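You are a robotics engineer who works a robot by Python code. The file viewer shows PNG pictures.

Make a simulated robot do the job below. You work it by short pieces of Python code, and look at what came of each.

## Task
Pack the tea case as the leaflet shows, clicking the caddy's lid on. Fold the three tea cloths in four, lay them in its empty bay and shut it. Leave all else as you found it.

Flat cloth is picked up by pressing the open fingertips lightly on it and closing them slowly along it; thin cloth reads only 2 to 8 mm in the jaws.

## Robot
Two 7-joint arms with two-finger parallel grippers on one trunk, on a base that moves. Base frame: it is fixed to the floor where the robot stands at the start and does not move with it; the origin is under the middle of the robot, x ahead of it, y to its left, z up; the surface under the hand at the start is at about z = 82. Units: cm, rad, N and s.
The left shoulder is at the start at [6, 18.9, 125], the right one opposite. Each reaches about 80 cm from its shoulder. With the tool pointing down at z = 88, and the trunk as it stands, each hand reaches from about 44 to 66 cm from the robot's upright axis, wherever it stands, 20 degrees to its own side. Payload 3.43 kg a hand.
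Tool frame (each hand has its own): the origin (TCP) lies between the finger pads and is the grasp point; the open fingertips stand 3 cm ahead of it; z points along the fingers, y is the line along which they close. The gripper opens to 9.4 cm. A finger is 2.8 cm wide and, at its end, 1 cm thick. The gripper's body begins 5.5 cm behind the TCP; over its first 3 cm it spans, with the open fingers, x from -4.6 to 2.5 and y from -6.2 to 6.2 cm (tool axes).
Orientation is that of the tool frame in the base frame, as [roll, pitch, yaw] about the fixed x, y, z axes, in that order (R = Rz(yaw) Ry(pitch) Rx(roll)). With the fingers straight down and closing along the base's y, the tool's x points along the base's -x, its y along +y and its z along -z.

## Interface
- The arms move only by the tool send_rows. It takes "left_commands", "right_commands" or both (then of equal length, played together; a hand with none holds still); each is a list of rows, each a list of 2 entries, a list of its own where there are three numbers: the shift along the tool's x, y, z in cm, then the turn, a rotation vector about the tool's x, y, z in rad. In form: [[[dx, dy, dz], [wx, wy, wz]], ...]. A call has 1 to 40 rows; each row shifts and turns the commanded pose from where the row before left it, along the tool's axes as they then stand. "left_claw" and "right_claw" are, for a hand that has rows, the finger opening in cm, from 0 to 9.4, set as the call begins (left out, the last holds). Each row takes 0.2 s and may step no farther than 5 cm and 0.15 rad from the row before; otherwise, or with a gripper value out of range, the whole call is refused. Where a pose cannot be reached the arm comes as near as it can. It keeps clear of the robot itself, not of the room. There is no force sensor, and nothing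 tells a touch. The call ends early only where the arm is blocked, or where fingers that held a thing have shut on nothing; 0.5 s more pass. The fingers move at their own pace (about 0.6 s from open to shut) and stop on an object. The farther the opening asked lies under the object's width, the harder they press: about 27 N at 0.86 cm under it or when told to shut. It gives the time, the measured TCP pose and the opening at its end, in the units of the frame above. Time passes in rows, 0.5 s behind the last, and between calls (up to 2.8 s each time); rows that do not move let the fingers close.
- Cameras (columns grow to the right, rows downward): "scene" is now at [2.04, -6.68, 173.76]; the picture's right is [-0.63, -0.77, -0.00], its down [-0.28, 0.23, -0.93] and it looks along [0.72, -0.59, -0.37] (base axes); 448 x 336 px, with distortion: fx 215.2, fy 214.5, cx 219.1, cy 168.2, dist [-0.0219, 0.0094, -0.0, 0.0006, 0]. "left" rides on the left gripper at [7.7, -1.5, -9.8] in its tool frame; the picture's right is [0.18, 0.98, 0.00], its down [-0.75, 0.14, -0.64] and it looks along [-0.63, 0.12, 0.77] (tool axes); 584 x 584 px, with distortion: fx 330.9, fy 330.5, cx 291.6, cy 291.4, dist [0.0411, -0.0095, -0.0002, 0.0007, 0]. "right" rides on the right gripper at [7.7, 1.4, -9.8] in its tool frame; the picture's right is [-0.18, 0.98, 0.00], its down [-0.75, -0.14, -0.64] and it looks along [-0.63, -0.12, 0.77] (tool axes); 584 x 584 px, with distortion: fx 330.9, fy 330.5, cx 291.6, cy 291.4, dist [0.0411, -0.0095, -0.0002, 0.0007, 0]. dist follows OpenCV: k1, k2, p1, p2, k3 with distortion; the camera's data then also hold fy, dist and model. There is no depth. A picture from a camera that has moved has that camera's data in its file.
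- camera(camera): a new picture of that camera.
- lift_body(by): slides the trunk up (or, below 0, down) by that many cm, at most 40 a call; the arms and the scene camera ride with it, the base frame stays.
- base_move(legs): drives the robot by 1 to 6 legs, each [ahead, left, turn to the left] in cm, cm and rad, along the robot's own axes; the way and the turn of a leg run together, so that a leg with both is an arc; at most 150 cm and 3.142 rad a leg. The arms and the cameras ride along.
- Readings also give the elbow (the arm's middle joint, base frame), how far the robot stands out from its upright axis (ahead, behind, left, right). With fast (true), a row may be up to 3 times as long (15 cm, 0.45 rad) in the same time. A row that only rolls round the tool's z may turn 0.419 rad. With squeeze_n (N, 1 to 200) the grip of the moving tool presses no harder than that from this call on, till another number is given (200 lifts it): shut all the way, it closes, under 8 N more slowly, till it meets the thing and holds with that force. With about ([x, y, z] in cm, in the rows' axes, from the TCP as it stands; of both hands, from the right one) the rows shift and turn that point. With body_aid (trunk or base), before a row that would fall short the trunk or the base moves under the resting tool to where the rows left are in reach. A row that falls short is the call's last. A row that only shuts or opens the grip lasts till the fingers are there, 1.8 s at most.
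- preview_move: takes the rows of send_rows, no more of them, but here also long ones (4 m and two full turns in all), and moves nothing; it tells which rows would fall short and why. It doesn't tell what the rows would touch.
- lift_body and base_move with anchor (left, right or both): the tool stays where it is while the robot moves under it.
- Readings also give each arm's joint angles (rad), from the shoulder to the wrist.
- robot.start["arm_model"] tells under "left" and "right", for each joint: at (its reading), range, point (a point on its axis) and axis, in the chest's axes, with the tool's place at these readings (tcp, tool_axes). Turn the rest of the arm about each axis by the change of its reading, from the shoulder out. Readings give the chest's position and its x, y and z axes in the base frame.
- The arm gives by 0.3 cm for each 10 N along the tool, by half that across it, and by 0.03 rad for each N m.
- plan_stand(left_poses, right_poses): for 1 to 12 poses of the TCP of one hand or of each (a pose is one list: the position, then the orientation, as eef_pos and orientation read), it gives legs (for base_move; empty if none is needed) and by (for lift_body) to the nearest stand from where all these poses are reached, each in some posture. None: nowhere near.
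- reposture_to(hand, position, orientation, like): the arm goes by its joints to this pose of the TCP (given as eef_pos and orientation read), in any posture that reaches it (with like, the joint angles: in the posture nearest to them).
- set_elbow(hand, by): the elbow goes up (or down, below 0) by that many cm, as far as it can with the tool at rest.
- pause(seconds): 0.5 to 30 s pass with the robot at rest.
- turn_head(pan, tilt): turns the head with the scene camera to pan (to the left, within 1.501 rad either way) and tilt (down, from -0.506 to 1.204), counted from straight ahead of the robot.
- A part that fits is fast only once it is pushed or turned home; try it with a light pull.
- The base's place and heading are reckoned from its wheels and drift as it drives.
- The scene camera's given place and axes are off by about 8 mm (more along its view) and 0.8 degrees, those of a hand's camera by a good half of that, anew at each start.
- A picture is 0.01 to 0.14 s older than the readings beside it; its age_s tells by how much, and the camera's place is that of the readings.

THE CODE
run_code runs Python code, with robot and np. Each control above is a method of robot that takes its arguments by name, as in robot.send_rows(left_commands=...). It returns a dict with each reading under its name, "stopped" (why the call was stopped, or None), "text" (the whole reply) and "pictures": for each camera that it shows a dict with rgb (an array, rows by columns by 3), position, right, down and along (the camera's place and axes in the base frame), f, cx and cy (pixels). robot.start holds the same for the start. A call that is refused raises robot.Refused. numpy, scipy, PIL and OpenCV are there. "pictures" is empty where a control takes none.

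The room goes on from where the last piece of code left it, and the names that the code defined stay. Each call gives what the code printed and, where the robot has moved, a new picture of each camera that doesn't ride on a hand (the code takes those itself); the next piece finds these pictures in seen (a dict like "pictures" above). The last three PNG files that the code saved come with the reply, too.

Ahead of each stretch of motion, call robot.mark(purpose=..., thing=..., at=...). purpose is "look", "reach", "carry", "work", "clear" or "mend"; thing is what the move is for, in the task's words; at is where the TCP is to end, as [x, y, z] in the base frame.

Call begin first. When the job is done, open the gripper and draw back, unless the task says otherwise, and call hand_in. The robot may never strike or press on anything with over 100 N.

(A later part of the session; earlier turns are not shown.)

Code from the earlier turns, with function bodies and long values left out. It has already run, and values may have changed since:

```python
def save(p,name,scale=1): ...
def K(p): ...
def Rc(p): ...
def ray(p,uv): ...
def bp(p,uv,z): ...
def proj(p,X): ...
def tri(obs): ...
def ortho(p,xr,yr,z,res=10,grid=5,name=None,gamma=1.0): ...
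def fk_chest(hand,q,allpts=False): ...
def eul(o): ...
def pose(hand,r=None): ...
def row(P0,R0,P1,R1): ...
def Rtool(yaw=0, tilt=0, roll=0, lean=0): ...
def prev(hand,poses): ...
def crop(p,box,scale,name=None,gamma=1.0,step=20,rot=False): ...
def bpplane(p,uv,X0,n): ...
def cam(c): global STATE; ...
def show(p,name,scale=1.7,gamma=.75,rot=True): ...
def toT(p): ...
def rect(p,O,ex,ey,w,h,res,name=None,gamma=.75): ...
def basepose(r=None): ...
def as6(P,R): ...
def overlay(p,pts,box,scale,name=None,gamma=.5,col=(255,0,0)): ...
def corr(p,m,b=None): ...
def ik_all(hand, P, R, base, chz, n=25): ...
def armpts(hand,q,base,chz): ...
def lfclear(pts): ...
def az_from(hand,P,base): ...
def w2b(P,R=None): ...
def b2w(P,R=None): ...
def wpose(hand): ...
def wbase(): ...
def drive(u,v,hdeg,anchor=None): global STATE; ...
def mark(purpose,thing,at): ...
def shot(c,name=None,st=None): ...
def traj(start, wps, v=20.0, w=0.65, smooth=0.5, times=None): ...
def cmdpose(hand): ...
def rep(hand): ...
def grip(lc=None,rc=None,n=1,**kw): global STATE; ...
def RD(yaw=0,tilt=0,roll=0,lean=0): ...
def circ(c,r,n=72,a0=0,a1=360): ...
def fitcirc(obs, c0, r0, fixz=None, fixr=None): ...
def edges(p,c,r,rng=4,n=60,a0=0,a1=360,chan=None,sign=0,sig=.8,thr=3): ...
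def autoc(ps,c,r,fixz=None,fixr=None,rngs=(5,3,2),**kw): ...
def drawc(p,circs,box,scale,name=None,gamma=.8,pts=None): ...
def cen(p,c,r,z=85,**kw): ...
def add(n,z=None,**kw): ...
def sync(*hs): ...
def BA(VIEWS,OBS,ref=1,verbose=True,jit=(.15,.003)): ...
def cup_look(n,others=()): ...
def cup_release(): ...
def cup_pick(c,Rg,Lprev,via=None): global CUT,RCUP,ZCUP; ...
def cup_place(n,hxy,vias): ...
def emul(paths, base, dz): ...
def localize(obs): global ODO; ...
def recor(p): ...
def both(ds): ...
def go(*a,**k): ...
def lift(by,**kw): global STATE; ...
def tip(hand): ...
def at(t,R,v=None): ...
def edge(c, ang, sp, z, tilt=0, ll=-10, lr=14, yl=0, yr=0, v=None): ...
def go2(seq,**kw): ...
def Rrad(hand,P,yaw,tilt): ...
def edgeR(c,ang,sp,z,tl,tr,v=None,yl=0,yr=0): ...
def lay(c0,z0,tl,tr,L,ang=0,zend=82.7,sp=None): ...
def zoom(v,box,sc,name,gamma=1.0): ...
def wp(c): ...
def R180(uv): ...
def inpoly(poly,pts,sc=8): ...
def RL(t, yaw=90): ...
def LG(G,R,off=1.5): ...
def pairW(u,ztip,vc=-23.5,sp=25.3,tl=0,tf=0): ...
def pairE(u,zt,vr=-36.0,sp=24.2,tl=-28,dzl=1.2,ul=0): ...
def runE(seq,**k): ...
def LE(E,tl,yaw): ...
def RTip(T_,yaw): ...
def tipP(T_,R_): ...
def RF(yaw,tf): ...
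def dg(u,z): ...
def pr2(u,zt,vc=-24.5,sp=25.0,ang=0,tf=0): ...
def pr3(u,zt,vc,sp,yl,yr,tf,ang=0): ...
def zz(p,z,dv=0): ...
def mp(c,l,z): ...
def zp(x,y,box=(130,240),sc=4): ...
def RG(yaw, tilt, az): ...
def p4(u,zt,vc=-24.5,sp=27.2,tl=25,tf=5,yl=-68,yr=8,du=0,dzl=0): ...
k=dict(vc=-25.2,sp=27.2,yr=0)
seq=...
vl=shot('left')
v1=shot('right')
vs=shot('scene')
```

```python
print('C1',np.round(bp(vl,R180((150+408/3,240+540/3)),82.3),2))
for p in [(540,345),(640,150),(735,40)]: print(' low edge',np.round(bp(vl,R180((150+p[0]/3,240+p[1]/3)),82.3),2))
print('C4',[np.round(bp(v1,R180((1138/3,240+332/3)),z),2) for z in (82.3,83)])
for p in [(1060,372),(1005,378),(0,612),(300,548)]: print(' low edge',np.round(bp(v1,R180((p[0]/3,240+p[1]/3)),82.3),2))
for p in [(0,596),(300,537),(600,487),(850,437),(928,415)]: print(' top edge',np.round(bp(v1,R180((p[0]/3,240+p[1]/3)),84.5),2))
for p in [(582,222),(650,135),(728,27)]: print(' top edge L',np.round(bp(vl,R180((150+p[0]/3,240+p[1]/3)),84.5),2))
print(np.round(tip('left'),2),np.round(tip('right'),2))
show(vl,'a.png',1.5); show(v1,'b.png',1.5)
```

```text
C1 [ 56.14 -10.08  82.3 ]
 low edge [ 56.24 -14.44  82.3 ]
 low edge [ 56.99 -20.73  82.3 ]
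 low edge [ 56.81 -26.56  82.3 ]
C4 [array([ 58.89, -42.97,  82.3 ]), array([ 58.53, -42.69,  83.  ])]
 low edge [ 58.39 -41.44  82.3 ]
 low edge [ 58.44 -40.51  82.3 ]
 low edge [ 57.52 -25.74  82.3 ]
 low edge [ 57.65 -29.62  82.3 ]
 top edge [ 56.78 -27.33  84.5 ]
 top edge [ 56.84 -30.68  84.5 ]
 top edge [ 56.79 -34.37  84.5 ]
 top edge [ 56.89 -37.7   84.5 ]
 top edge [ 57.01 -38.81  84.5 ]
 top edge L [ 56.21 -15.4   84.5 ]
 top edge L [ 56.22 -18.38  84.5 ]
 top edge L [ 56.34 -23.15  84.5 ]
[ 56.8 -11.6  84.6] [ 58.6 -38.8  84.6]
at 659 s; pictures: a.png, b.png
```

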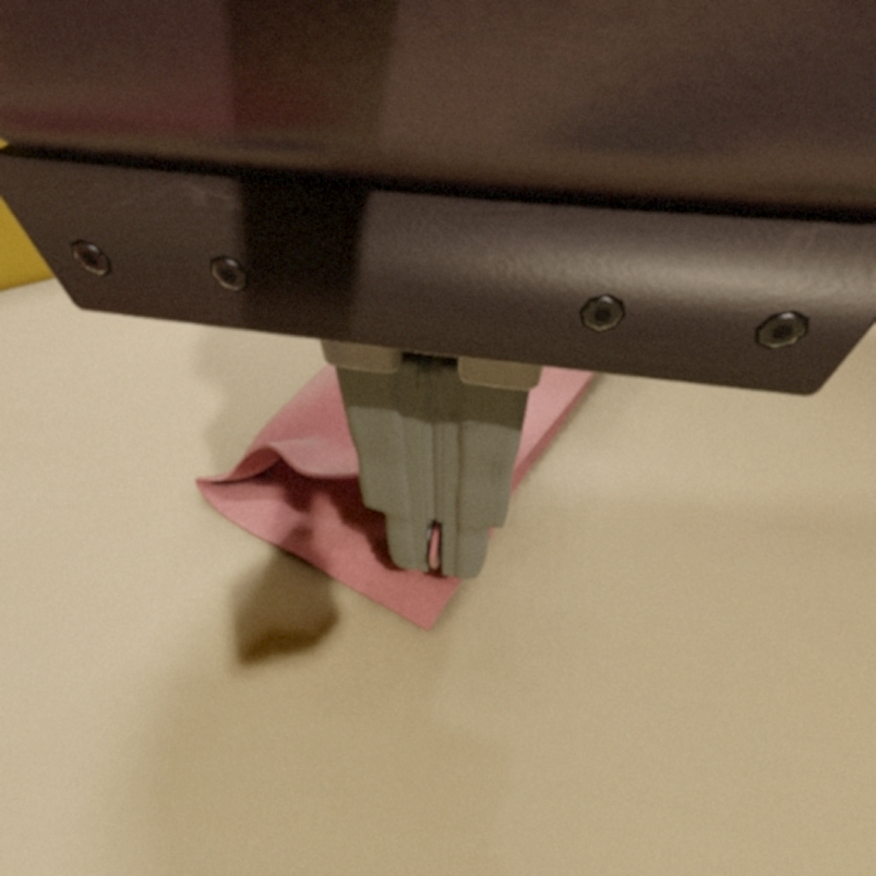

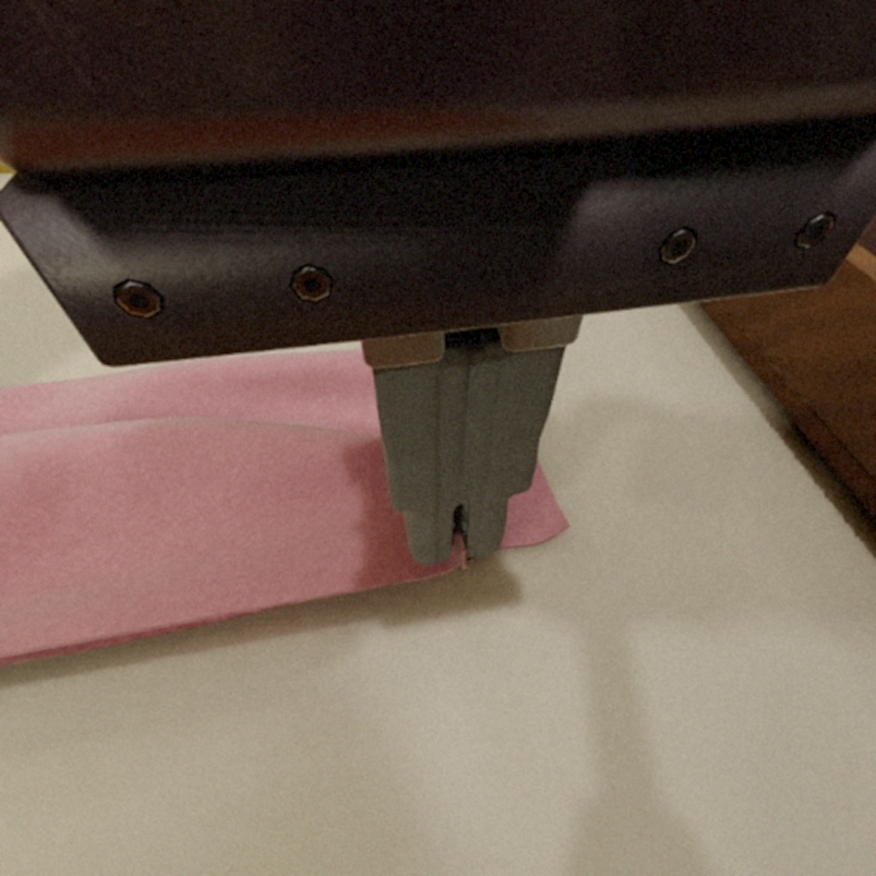

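```python
RLf=RG(-68,12,-68)
mark('work','pink tea cloth',(59.1,-40,86.1))
go(left=[tipP((56.7,-12.6,83.3),RLf)],right=[tipP((59.1,-40.0,83.0),RD(0))],v=5)
mark('clear','pink tea cloth',(58.5,-41,93))
go(left=[tipP((56.6,-11.6,83.6),RLf)+(3,),tipP((56,-8.5,86.5),RLf)+(9,),tipP((54,-3,93),RG(-68,6,-68))+(14,)],right=[tipP((59.1,-40.9,83.1),RD(0))+(3,),tipP((59,-41.2,86.5),RD(0))+(9,),tipP((58,-38,92),RD(0))+(14,)],lc=3.0,rc=3.0,pre=1)
vl=shot('left'); show(vl,'a.png',1.5)
v1=shot('right'); show(v1,'c.png',1.5)
vs=shot('scene'); ortho(vs,(46,72),(-44,-4),82.3,res=24,grid=2,name='b.png',gamma=0.8)
```

```text
left at [ 56.43 -12.13  86.25] err [-0.04 -0.11  0.02] rot [-0.   0.3 -0.3] grip 0.26 q [ 0.59  1.21  0.24  1.72 -1.7  -0.2  -0.09] elb [ 52. -10. 134.] chest z 129.4 t 660.2
right at [ 58.96 -39.84  86.07] err [-0.14  0.16  0.07] rot [-0.1 -0.3  0.2] grip 0.26 q [-0.66  1.28  0.18  1.46 -0.02  0.22  0.69] elb [ 51. -46. 132.] chest z 129.4 t 660.2
left at [53.87 -2.69 96.01] err [-0.02  0.02  0.03] rot [-0.3  0.1 -0.3] grip 2.97 q [ 0.79  1.1  -0.13  1.99 -2.71 -0.24  0.74] elb [ 47.  -7. 143.] chest z 129.41 t 663.0
right at [ 57.87 -37.79  95.08] err [-0.13  0.21  0.08] rot [-0.2 -0.3  0.2] grip 2.97 q [-0.72  1.02  0.17  1.64 -0.02  0.3   0.74] elb [ 49. -46. 140.] chest z 129.41 t 663.0
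at 663 s; pictures: scene, a.png, c.png, b.png
```

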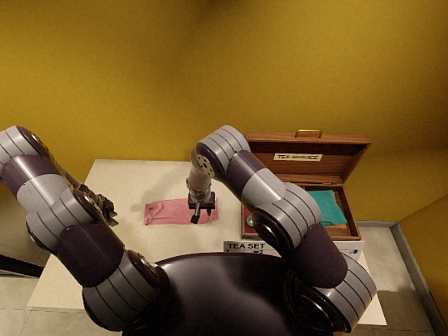

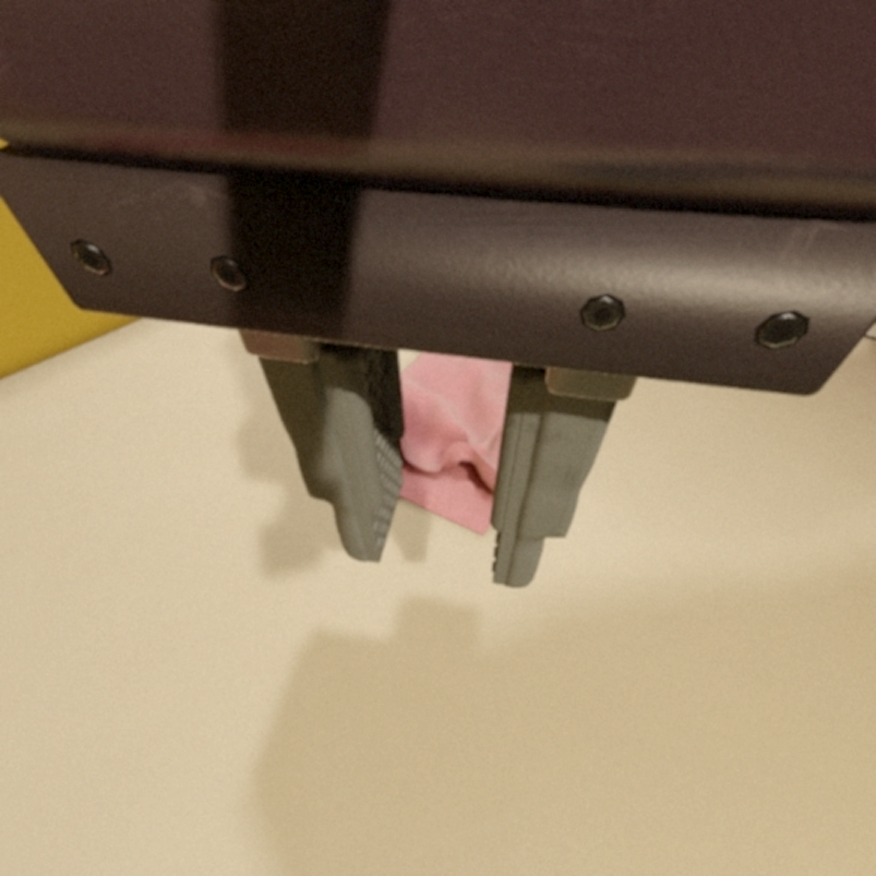

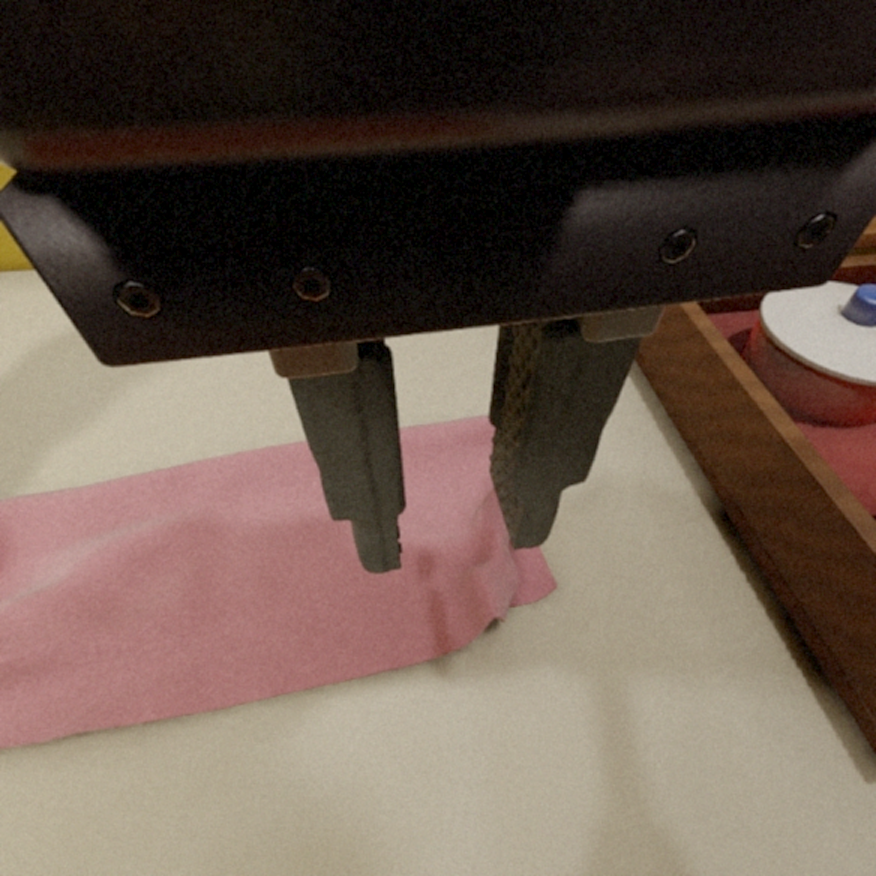

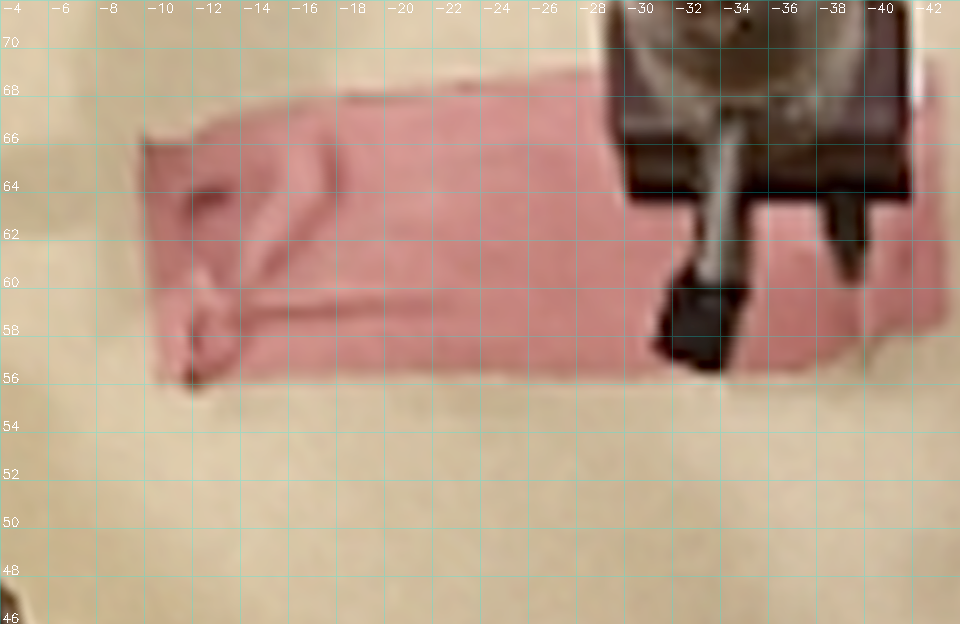

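```python
zoom(vl,(240,220,360,370),7,'a.png',0.9)
zoom(v1,(250,330,400,460),7,'b.png',0.9)
ortho(v1,(52,74),(-46,-16),82.5,res=32,grid=2,name='c.png',gamma=0.9)
```

```text
at 663 s; pictures: a.png, b.png, c.png
```

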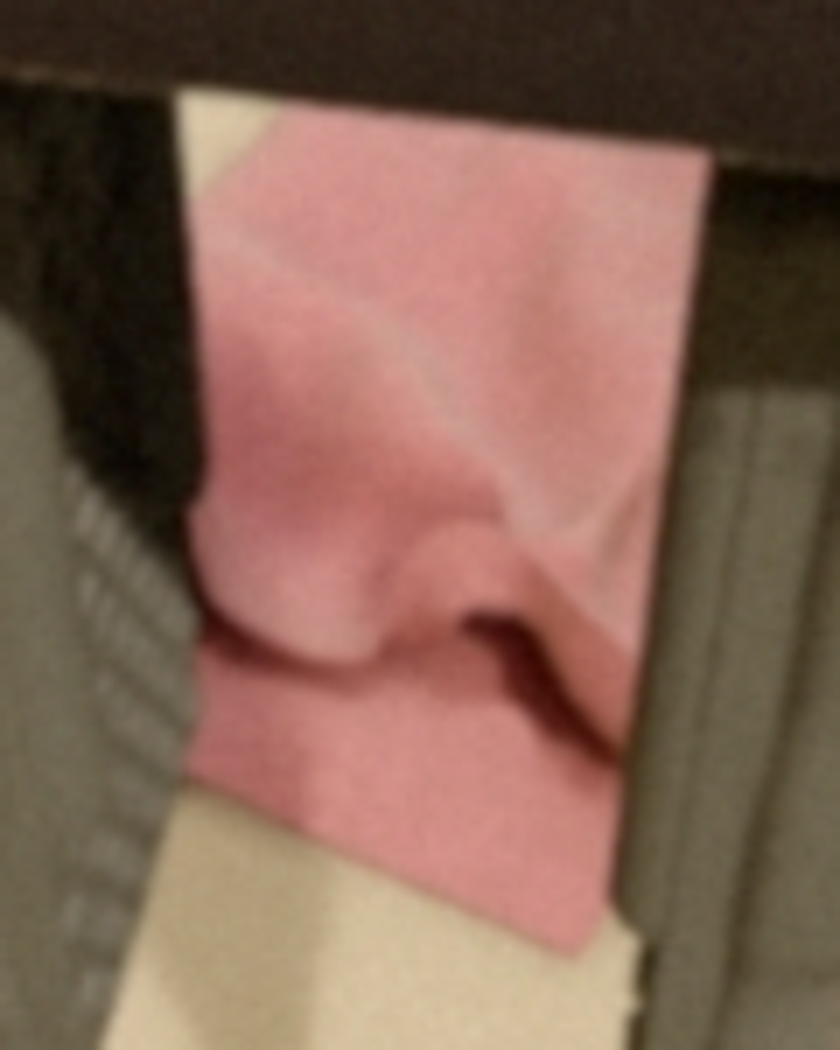

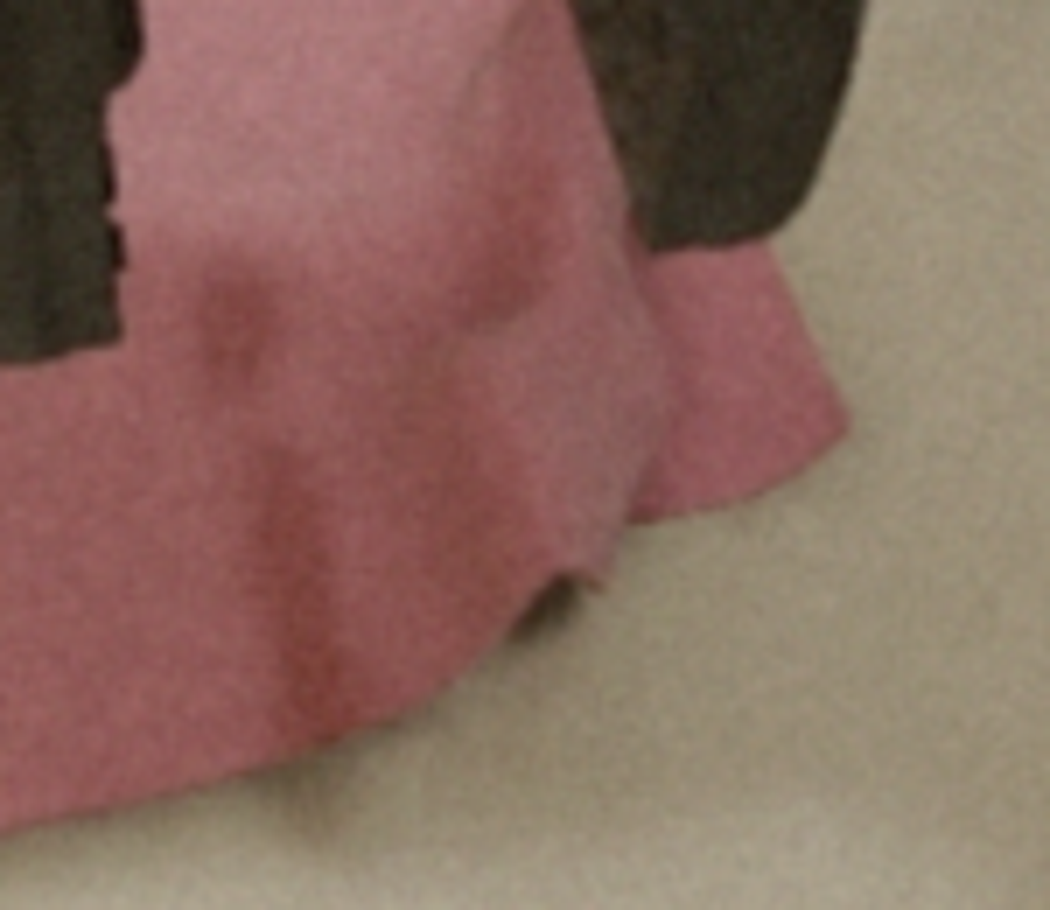

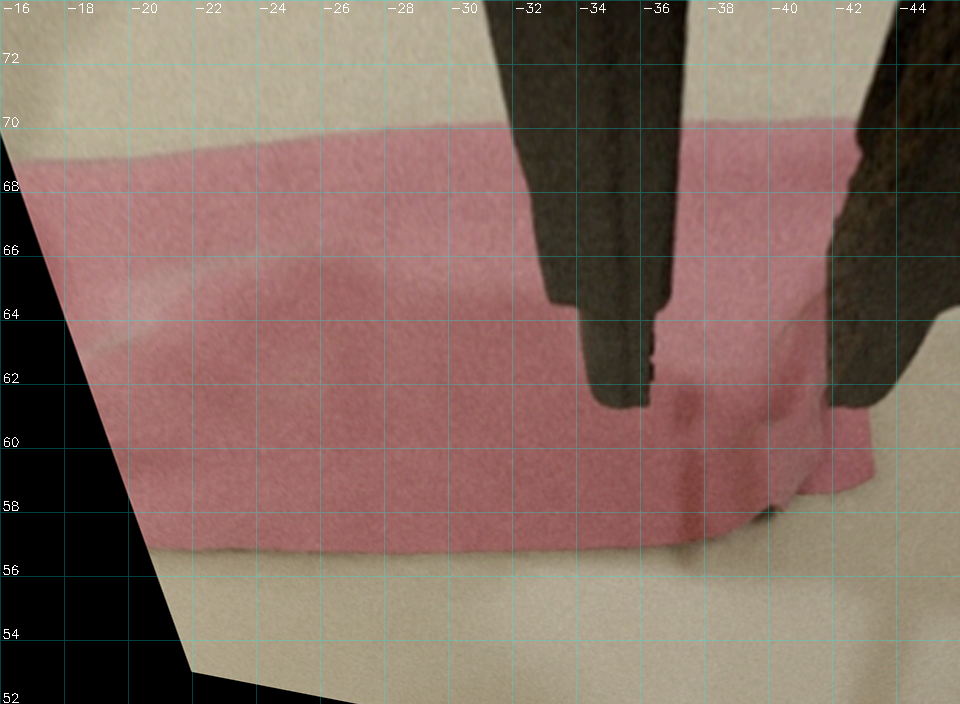

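```python
go(right=[((62.9,-26.6,89.5),RD(4)),((62.9,-26.6,85),RD(4))],dry=True)
mark('reach','pink tea cloth',(62.9,-26.6,89.5))
go(right=[((61,-30,93),RD(3)),((62.9,-26.6,89.5),RD(4))],rc=6.0,v=14)
v1=shot('right'); ortho(v1,(52,74),(-46,-6),82.5,res=24,grid=2,name='c.png',gamma=0.9)
vs=shot('scene'); ortho(vs,(46,72),(-46,-6),82.3,res=24,grid=2,name='b.png',gamma=0.8)
```

```text
PREVIEW 7 rows: every row is in reach
right at [ 62.73 -26.44  89.5 ] err [-0.17  0.16  0.  ] rot [ 0.  -0.1  0.1] grip 5.96 q [-0.82  1.53 -0.04  0.93 -0.    0.72  0.75] elb [ 49. -42. 128.] chest z 129.41 t 665.3
at 665 s; pictures: scene, c.png, b.png
```

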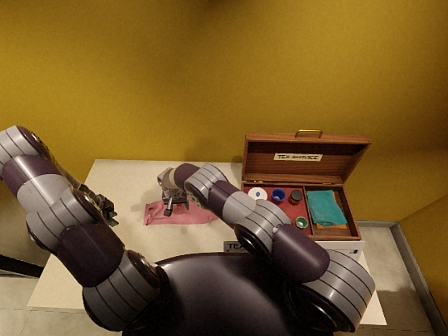

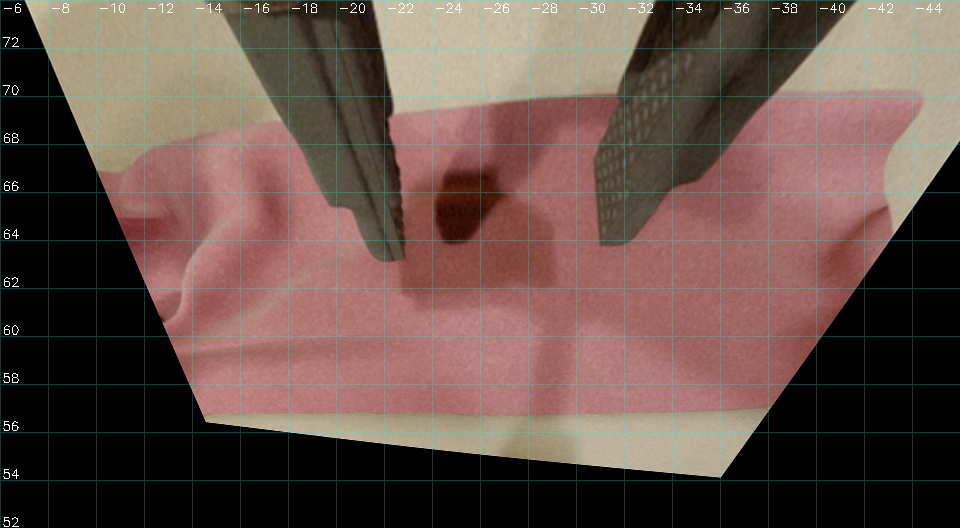

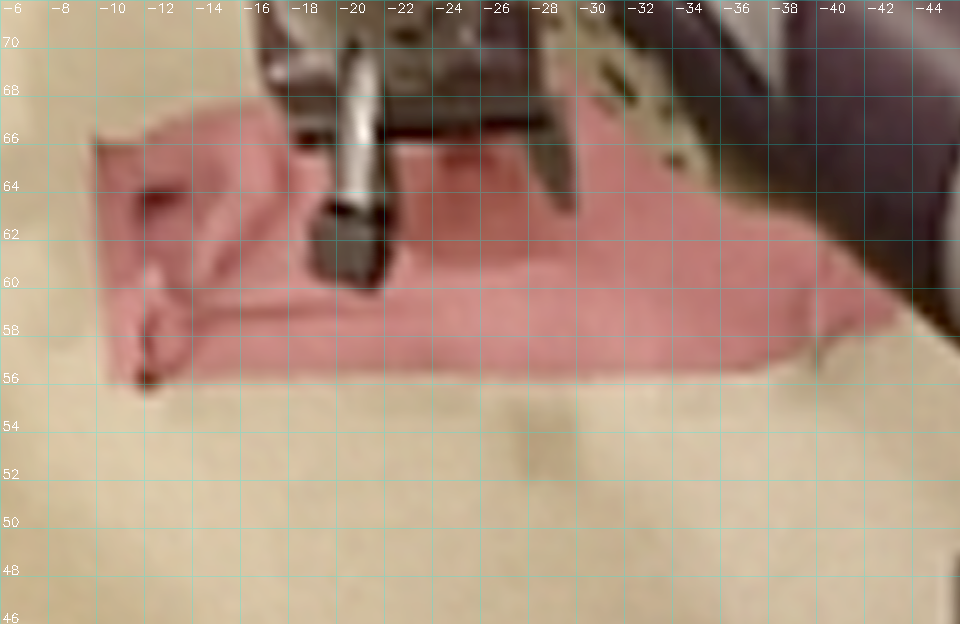

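```python
mark('work','pink tea cloth',(62.8,-26.6,85.0))
go(right=[((62.8,-26.6,86.8),RD(4),9),((62.8,-26.6,85.0),RD(4),4)])
grip(rc=0,squeeze_n=7.5)
v1=shot('right'); show(v1,'a.png',1.5)
vl=shot('left'); zoom(vl,(200,200,400,380),5,'b.png',0.9)
```

```text
right at [ 62.7  -26.42  85.35] err [-0.1   0.18  0.35] rot [ 0.2 -0.2  0.1] grip 5.94 q [-0.82  1.7  -0.07  0.76  0.    0.75  0.75] elb [ 48. -42. 123.] chest z 129.42 t 666.9
right at [ 62.8  -26.29  85.35] err [0.   0.31 0.35] rot [-0.1 -0.1  0.2] grip 0.55 q [-0.82  1.71 -0.08  0.73 -0.    0.78  0.75] elb [ 48. -42. 123.] chest z 129.4 t 671.8
at 672 s; pictures: scene, a.png, b.png
```

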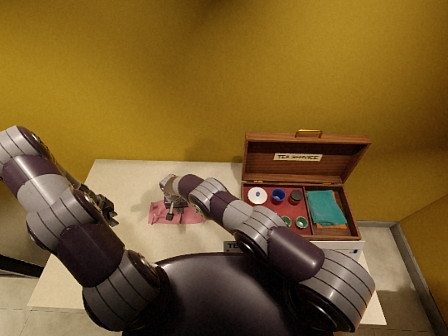

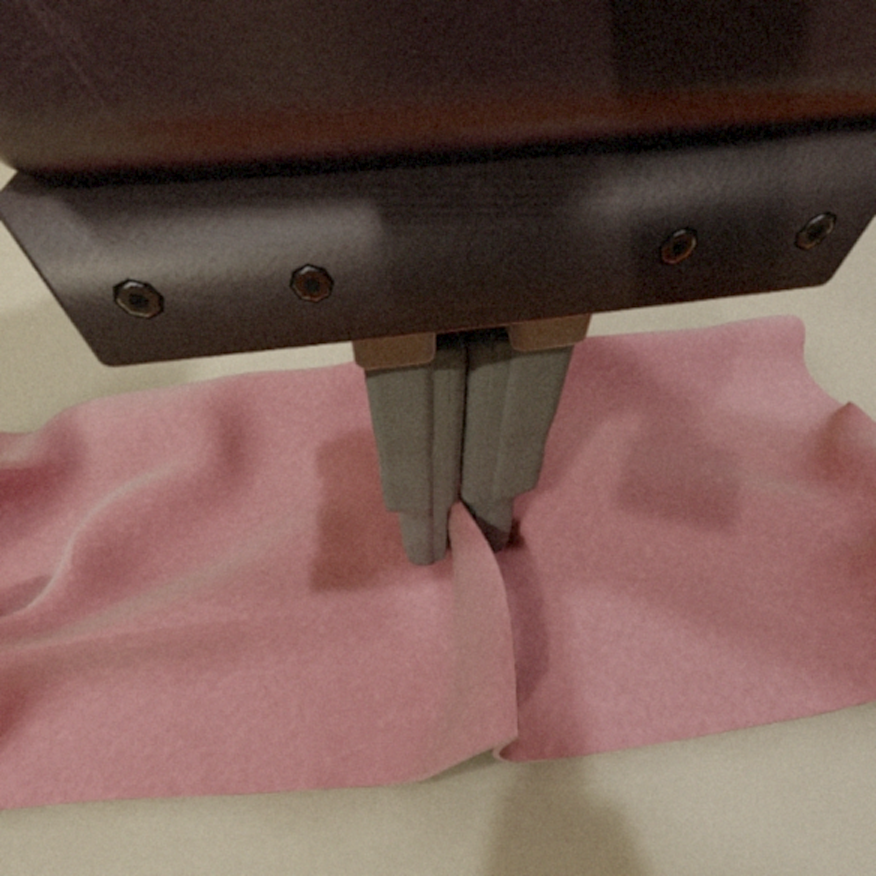

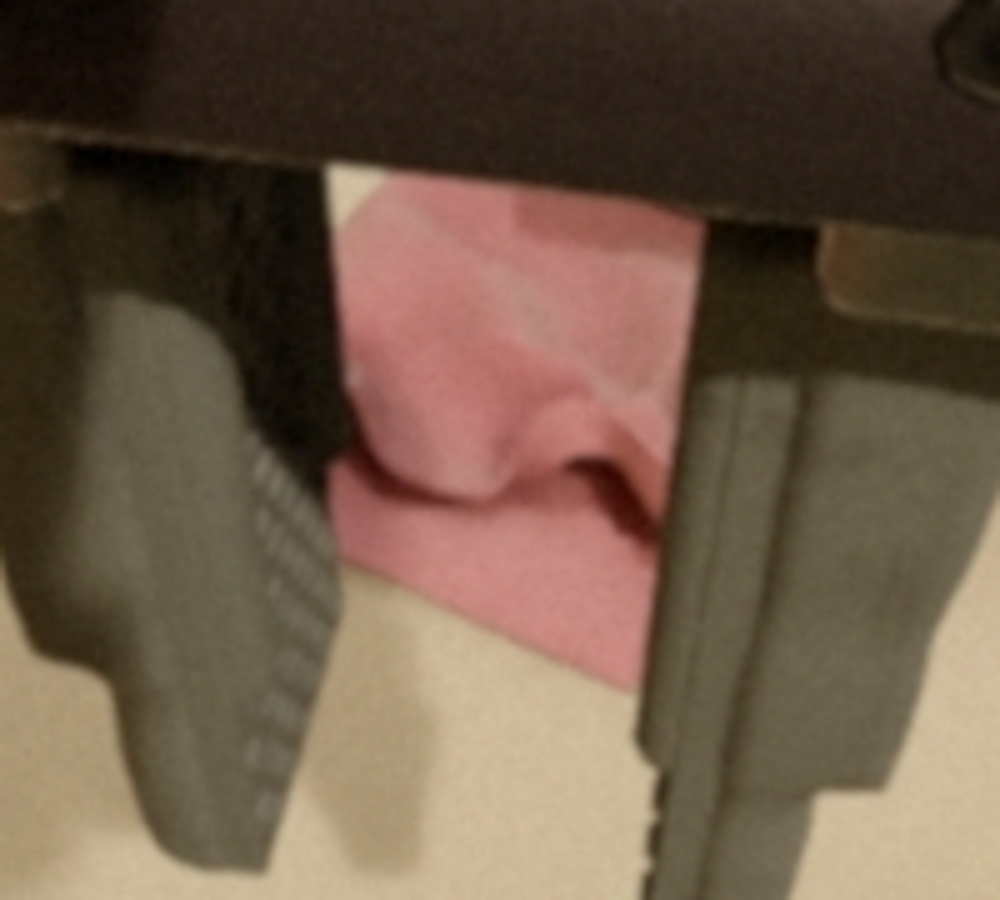

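```python
mark('work','pink tea cloth',(61.5,-26.6,92))
go(right=[((62.8,-26.6,85.5),RD(4),2)],rc=0,hold=2,squeeze_n=60)
go(right=[((62.6,-26.6,88),RD(4),6),((61.5,-26.6,92),RD(4),9)])
v1=shot('right'); show(v1,'a.png',1.5)
vl=shot('left'); show(vl,'b.png',1.5)
```

```text
right at [ 62.69 -26.41  85.47] err [-0.11  0.19 -0.03] rot [-0.1 -0.   0.3] grip 0.33 q [-0.82  1.69 -0.07  0.76 -0.    0.76  0.75] elb [ 48. -42. 123.] chest z 129.39 t 673.4
right at [ 61.36 -26.44  91.99] err [-0.14  0.16 -0.01] rot [-0.1 -0.   0.2] grip 0.33 q [-0.84  1.4   0.01  1.05 -0.    0.68  0.77] elb [ 48. -41. 131.] chest z 129.39 t 675.4
at 675 s; pictures: scene, a.png, b.png
```

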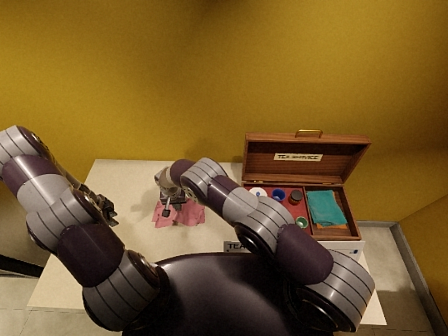

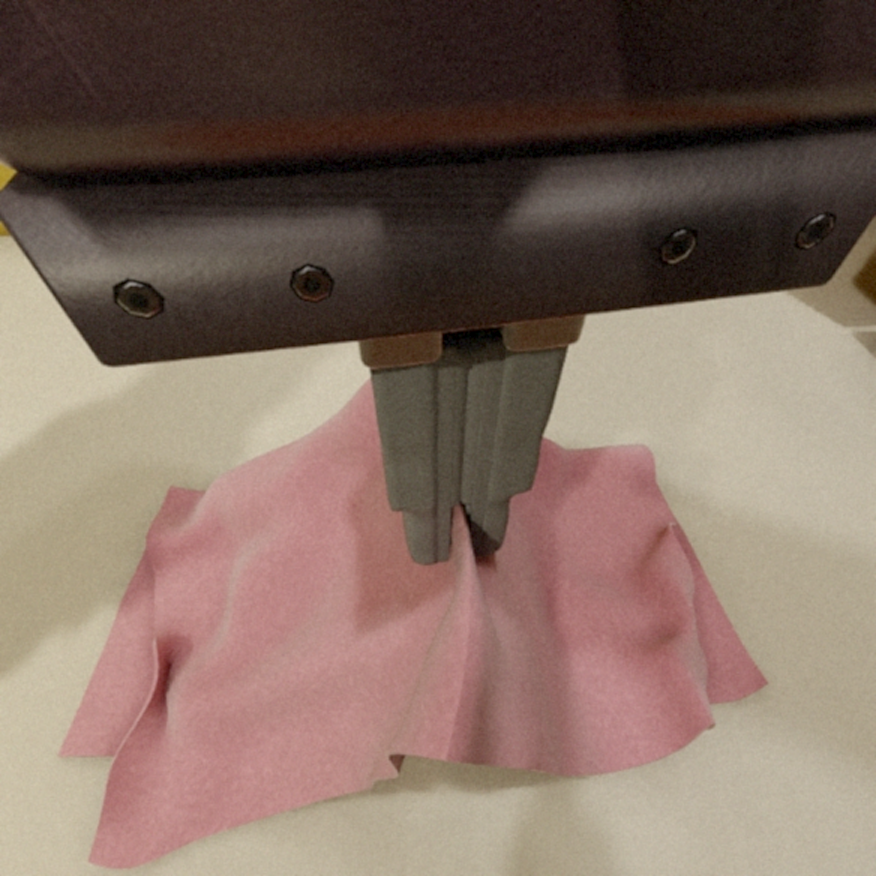

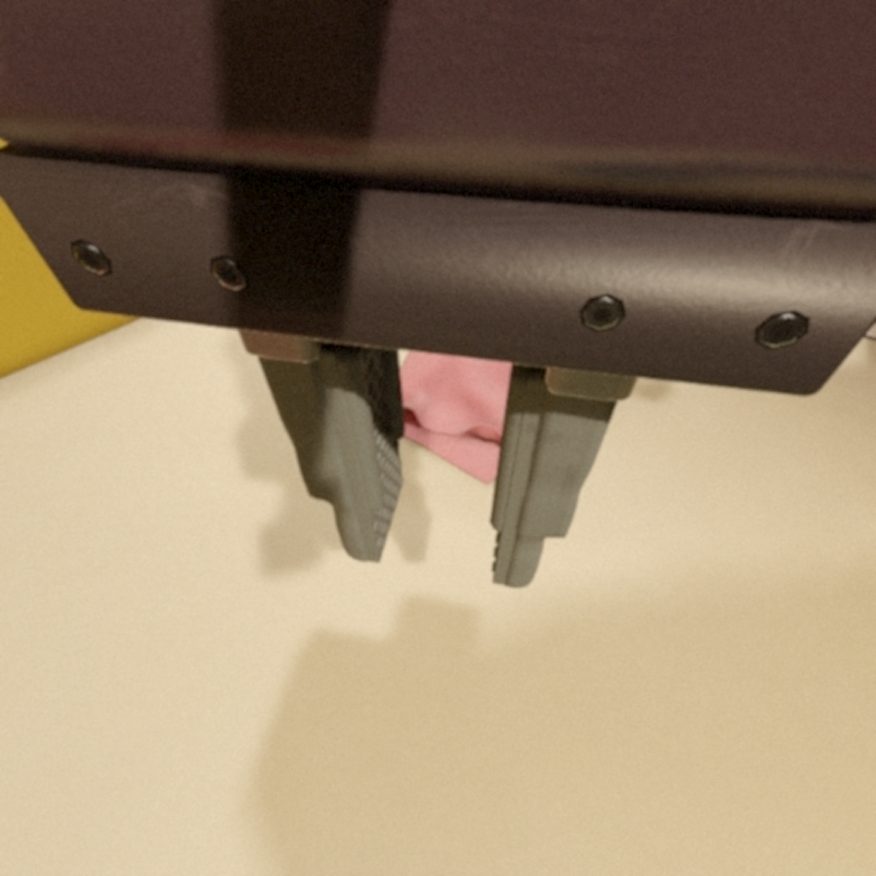

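```python
for nm,p in dict(C1=(60,757),C2=(90,862),C4=(768,683),C3=(714,725),crL=(170,487),crR=(648,446),e=(110,757),e2=(710,703)).items():
    print(nm,np.round(bp(v1,R180((p[0]/1.5,p[1]/1.5)),82.4),1))
vs=shot('scene'); ortho(vs,(46,72),(-46,-6),82.3,res=24,grid=2,name='b.png',gamma=0.8)
zoom(v1,(200,430,400,570),6,'a.png',0.8)
```

```text
C1 [ 57.9 -13.5  82.4]
C2 [ 55.2 -15.4  82.4]
C4 [ 57.6 -37.4  82.4]
C3 [ 56.5 -35.   82.4]
crL [ 68.4 -14.4  82.4]
crR [ 68.4 -37.3  82.4]
e [ 57.7 -15.1  82.4]
e2 [ 57.2 -35.1  82.4]
at 675 s; pictures: b.png, a.png
```

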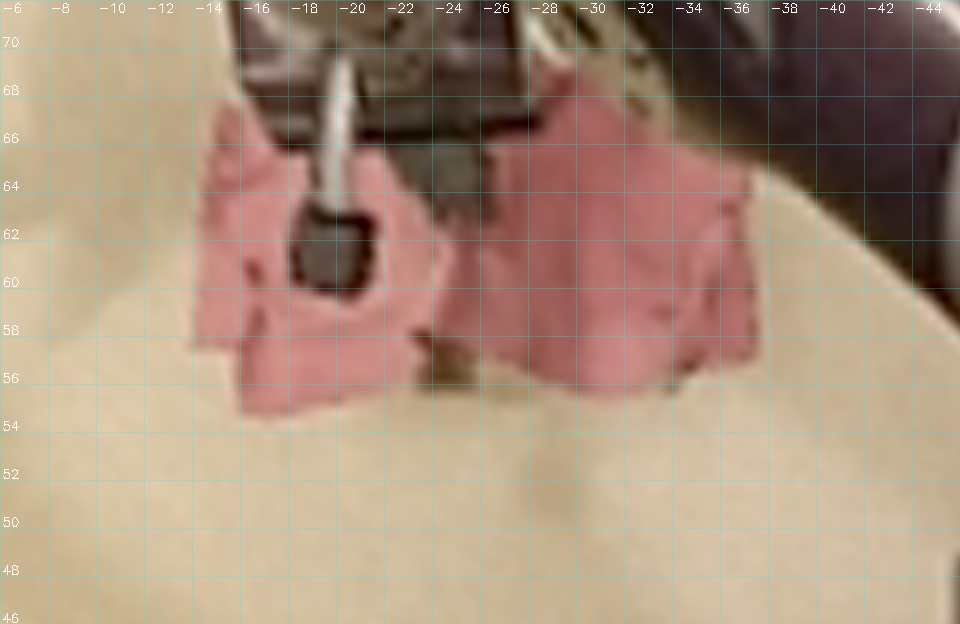

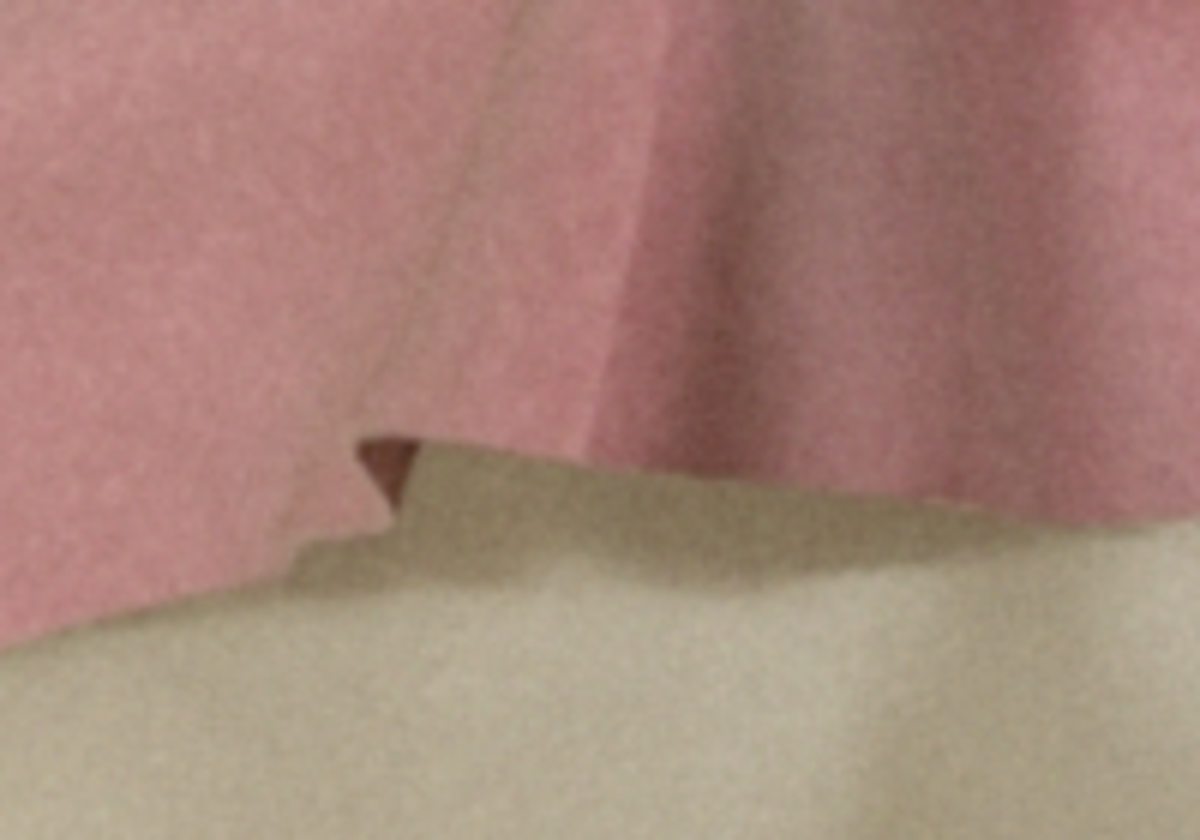

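```python
mark('work','pink tea cloth',(58,-27.5,104.8))
go(right=[((60.5,-26.6,97),RD(4),10),((58,-27.5,104.8),RD(8),10)])
v1=shot('right'); show(v1,'a.png',1.5)
vl=shot('left'); show(vl,'b.png',1.5)
vs=shot('scene'); crop(vs,(130,170,220,250),10,'c.png',0.8)
```

```text
right at [ 57.86 -27.34 104.81] err [-0.14  0.16  0.01] rot [-0.1 -0.1 -0.1] grip 0.33 q [-0.88  0.97  0.06  1.41 -0.    0.7   0.75] elb [ 45. -43. 144.] chest z 129.39 t 677.6
at 679 s; pictures: scene, a.png, b.png, c.png
```

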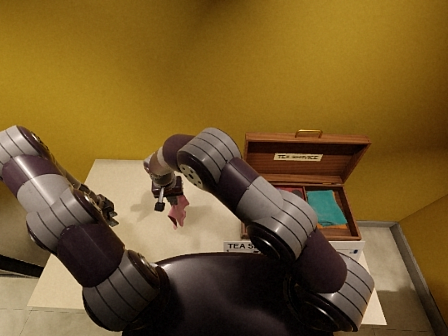

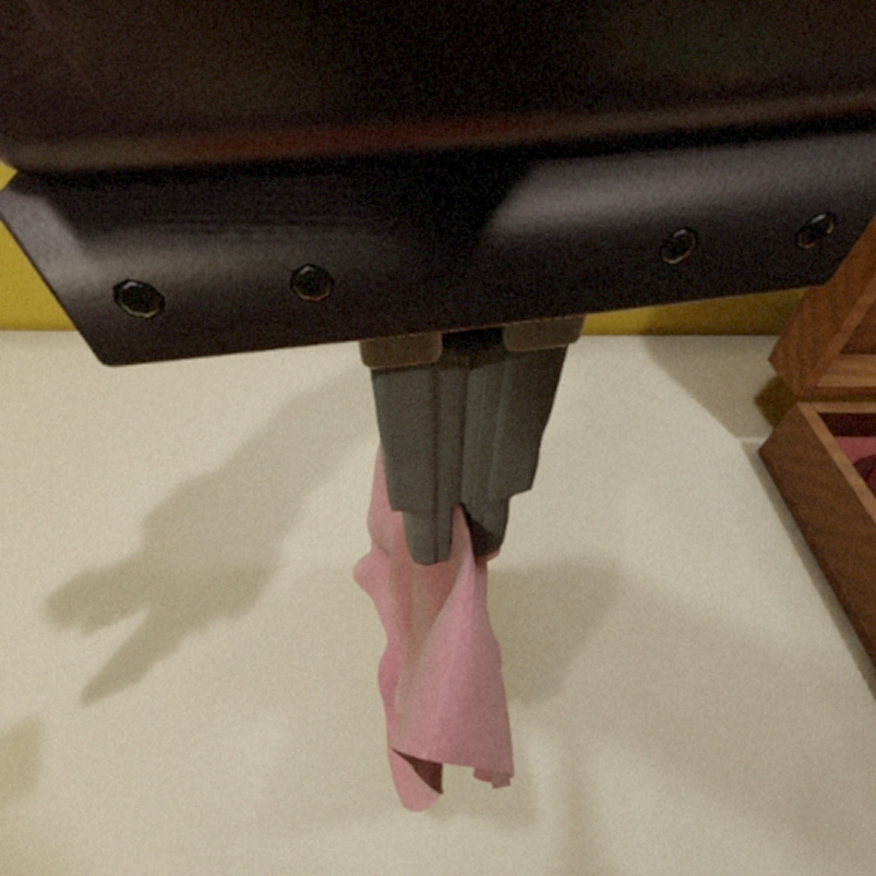

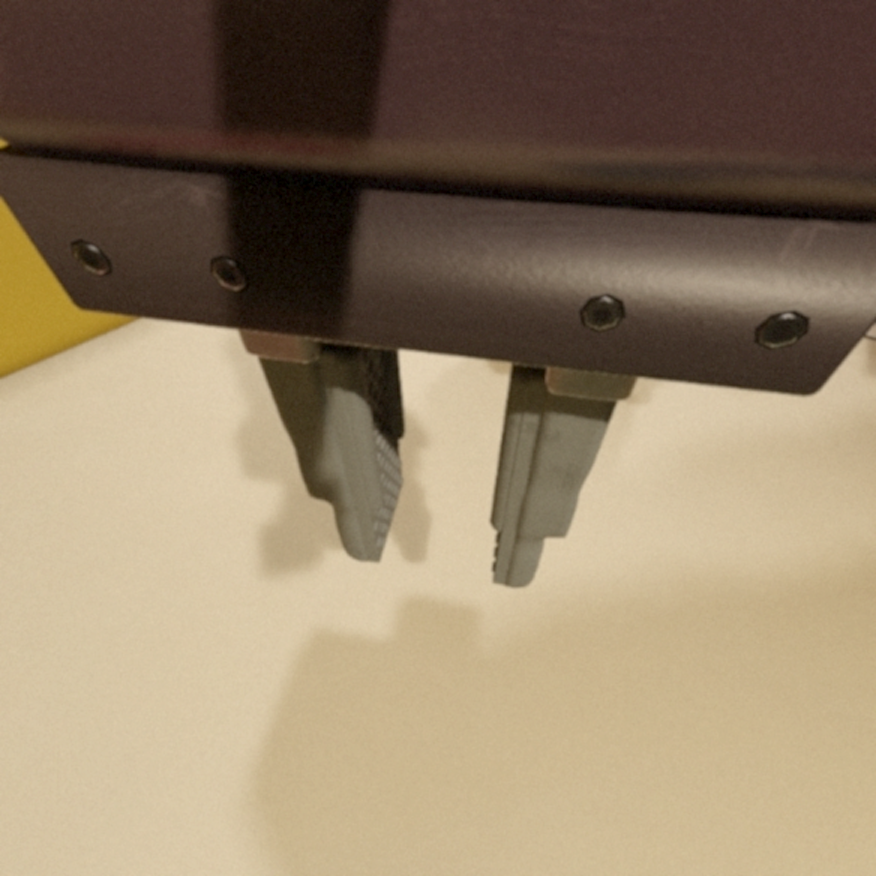

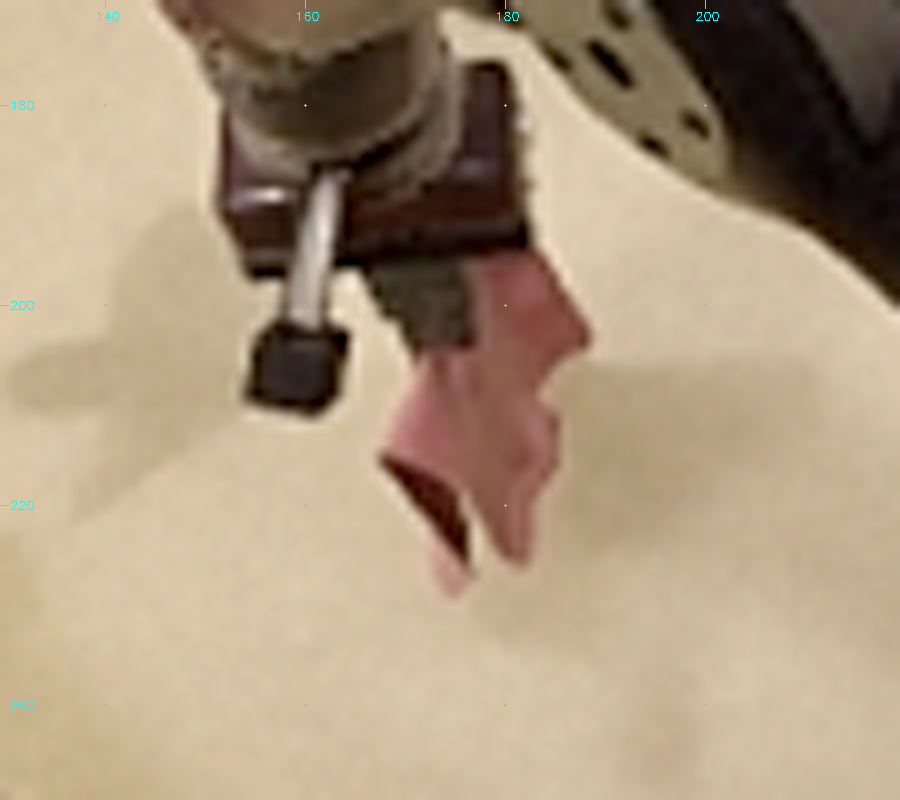

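```python
P0=wpose('right')[0]
for nm,p,s in [('Lend',(417,810),(175,229.3)),('Rend',(505,785),(181.5,226.2)),('ridge_near',(392,748),(167.5,215.2)),('notch',(442,793),(176.8,225.5))]:
    X,e=tri([(v1,R180((p[0]/1.5,p[1]/1.5))),(vs,s)]); print(nm,np.round(X,1),'rel',np.round(X-P0,1),np.round(e,1))
for s in [(188.7,203.5),(183,208),(185.5,213),(182,194.5)]:
    print(s,[np.round(bp(vs,s,z)-P0,1) for z in (86,88,90,95,100)])
print([np.round(bp(v1,R180((355/1.5,572/1.5)),z)-P0,1) for z in (86,88,90)])
zoom(v1,(200,280,380,560),4,'a.png',0.8)
```

```text
Lend [ 52.3 -26.   86.7] rel [ -5.6   1.4 -18.1] [1.4 0.2]
Rend [ 52.5 -29.4  90.2] rel [ -5.4  -2.  -14.6] [3.5 0.5]
ridge_near [ 52.5 -25.8 100.9] rel [-5.4  1.5 -3.9] [1.9 0.2]
notch [ 52.6 -27.1  89.9] rel [ -5.2   0.2 -14.9] [3.5 0.5]
(188.7, 203.5) [array([  6.4,  -3.3, -18.8]), array([  5.5,  -3.6, -16.8]), array([  4.5,  -3.9, -14.8]), array([ 2.1, -4.8, -9.8]), array([-0.3, -5.6, -4.8])]
(183, 208) [array([  4.3,  -0.9, -18.8]), array([  3.3,  -1.3, -16.8]), array([  2.4,  -1.7, -14.8]), array([ 0.1, -2.7, -9.8]), array([-2.1, -3.7, -4.8])]
(185.5, 213) [array([  1.9,  -2.3, -18.8]), array([  1. ,  -2.6, -16.8]), array([  0.2,  -3. , -14.8]), array([-2. , -3.9, -9.8]), array([-4.1, -4.8, -4.8])]
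(182, 194.5) [array([ 10.9,   0.2, -18.8]), array([  9.9,  -0.2, -16.8]), array([  8.8,  -0.7, -14.8]), array([ 6.2, -1.7, -9.8]), array([ 3.5, -2.7, -4.8])]
[array([  5.9,   5.1, -18.8]), array([  5. ,   4.8, -16.8]), array([  4.1,   4.5, -14.8])]
at 679 s; pictures: a.png
```

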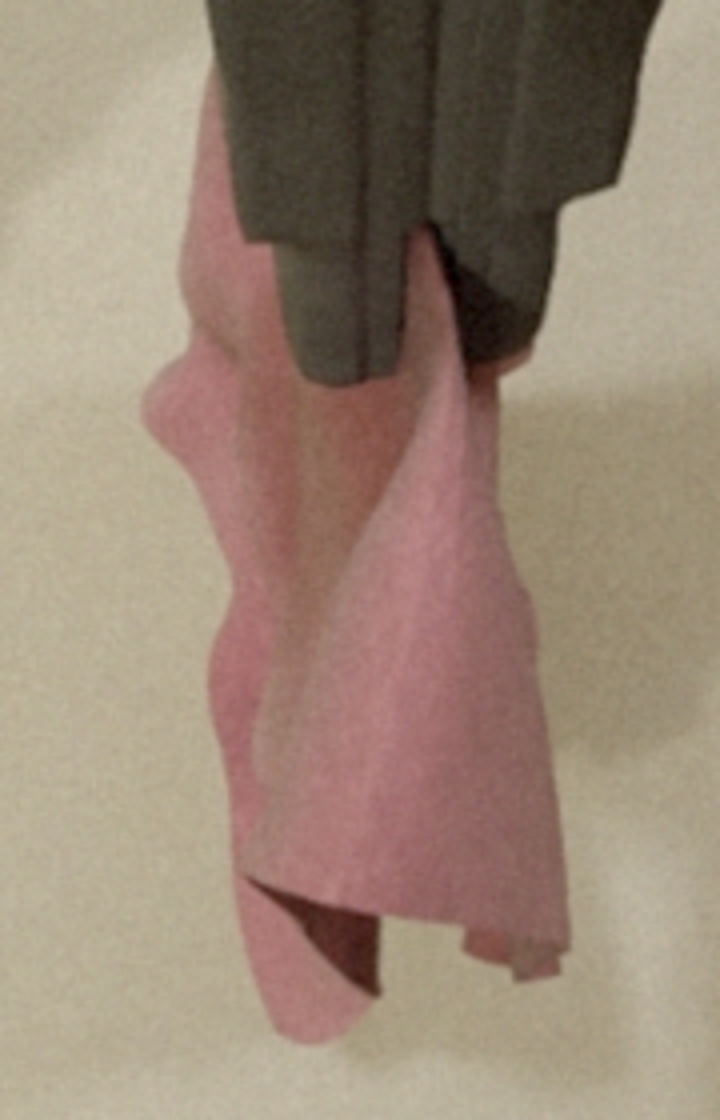

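```python
Rb=RD(88)
seq=[((56.5,-31,109.8),RD(22)),((56,-43,112.3),RD(56)),((56,-60,112.8),RD(80)),((55,-78,112.3),Rb),((51.8,-90.5,109.8),Rb),((50.2,-91.4,106.5),Rb)]
mark('carry','pink tea cloth',seq[-1][0])
go(right=seq,v=18,w=.6)
v1=shot('right'); show(v1,'a.png',1.5)
vs=shot('scene'); crop(vs,(285,170,375,260),10,'c.png',0.8)
```

```text
right at [ 50.09 -91.27 106.41] err [-0.11  0.13 -0.09] rot [-0.2  0.  -0.1] grip 0.33 q [ 0.84  0.53  0.31  1.94 -0.    0.35 -2.37] elb [ 42. -82. 151.] chest z 129.41 t 685.2
at 686 s; pictures: scene, a.png, c.png
```

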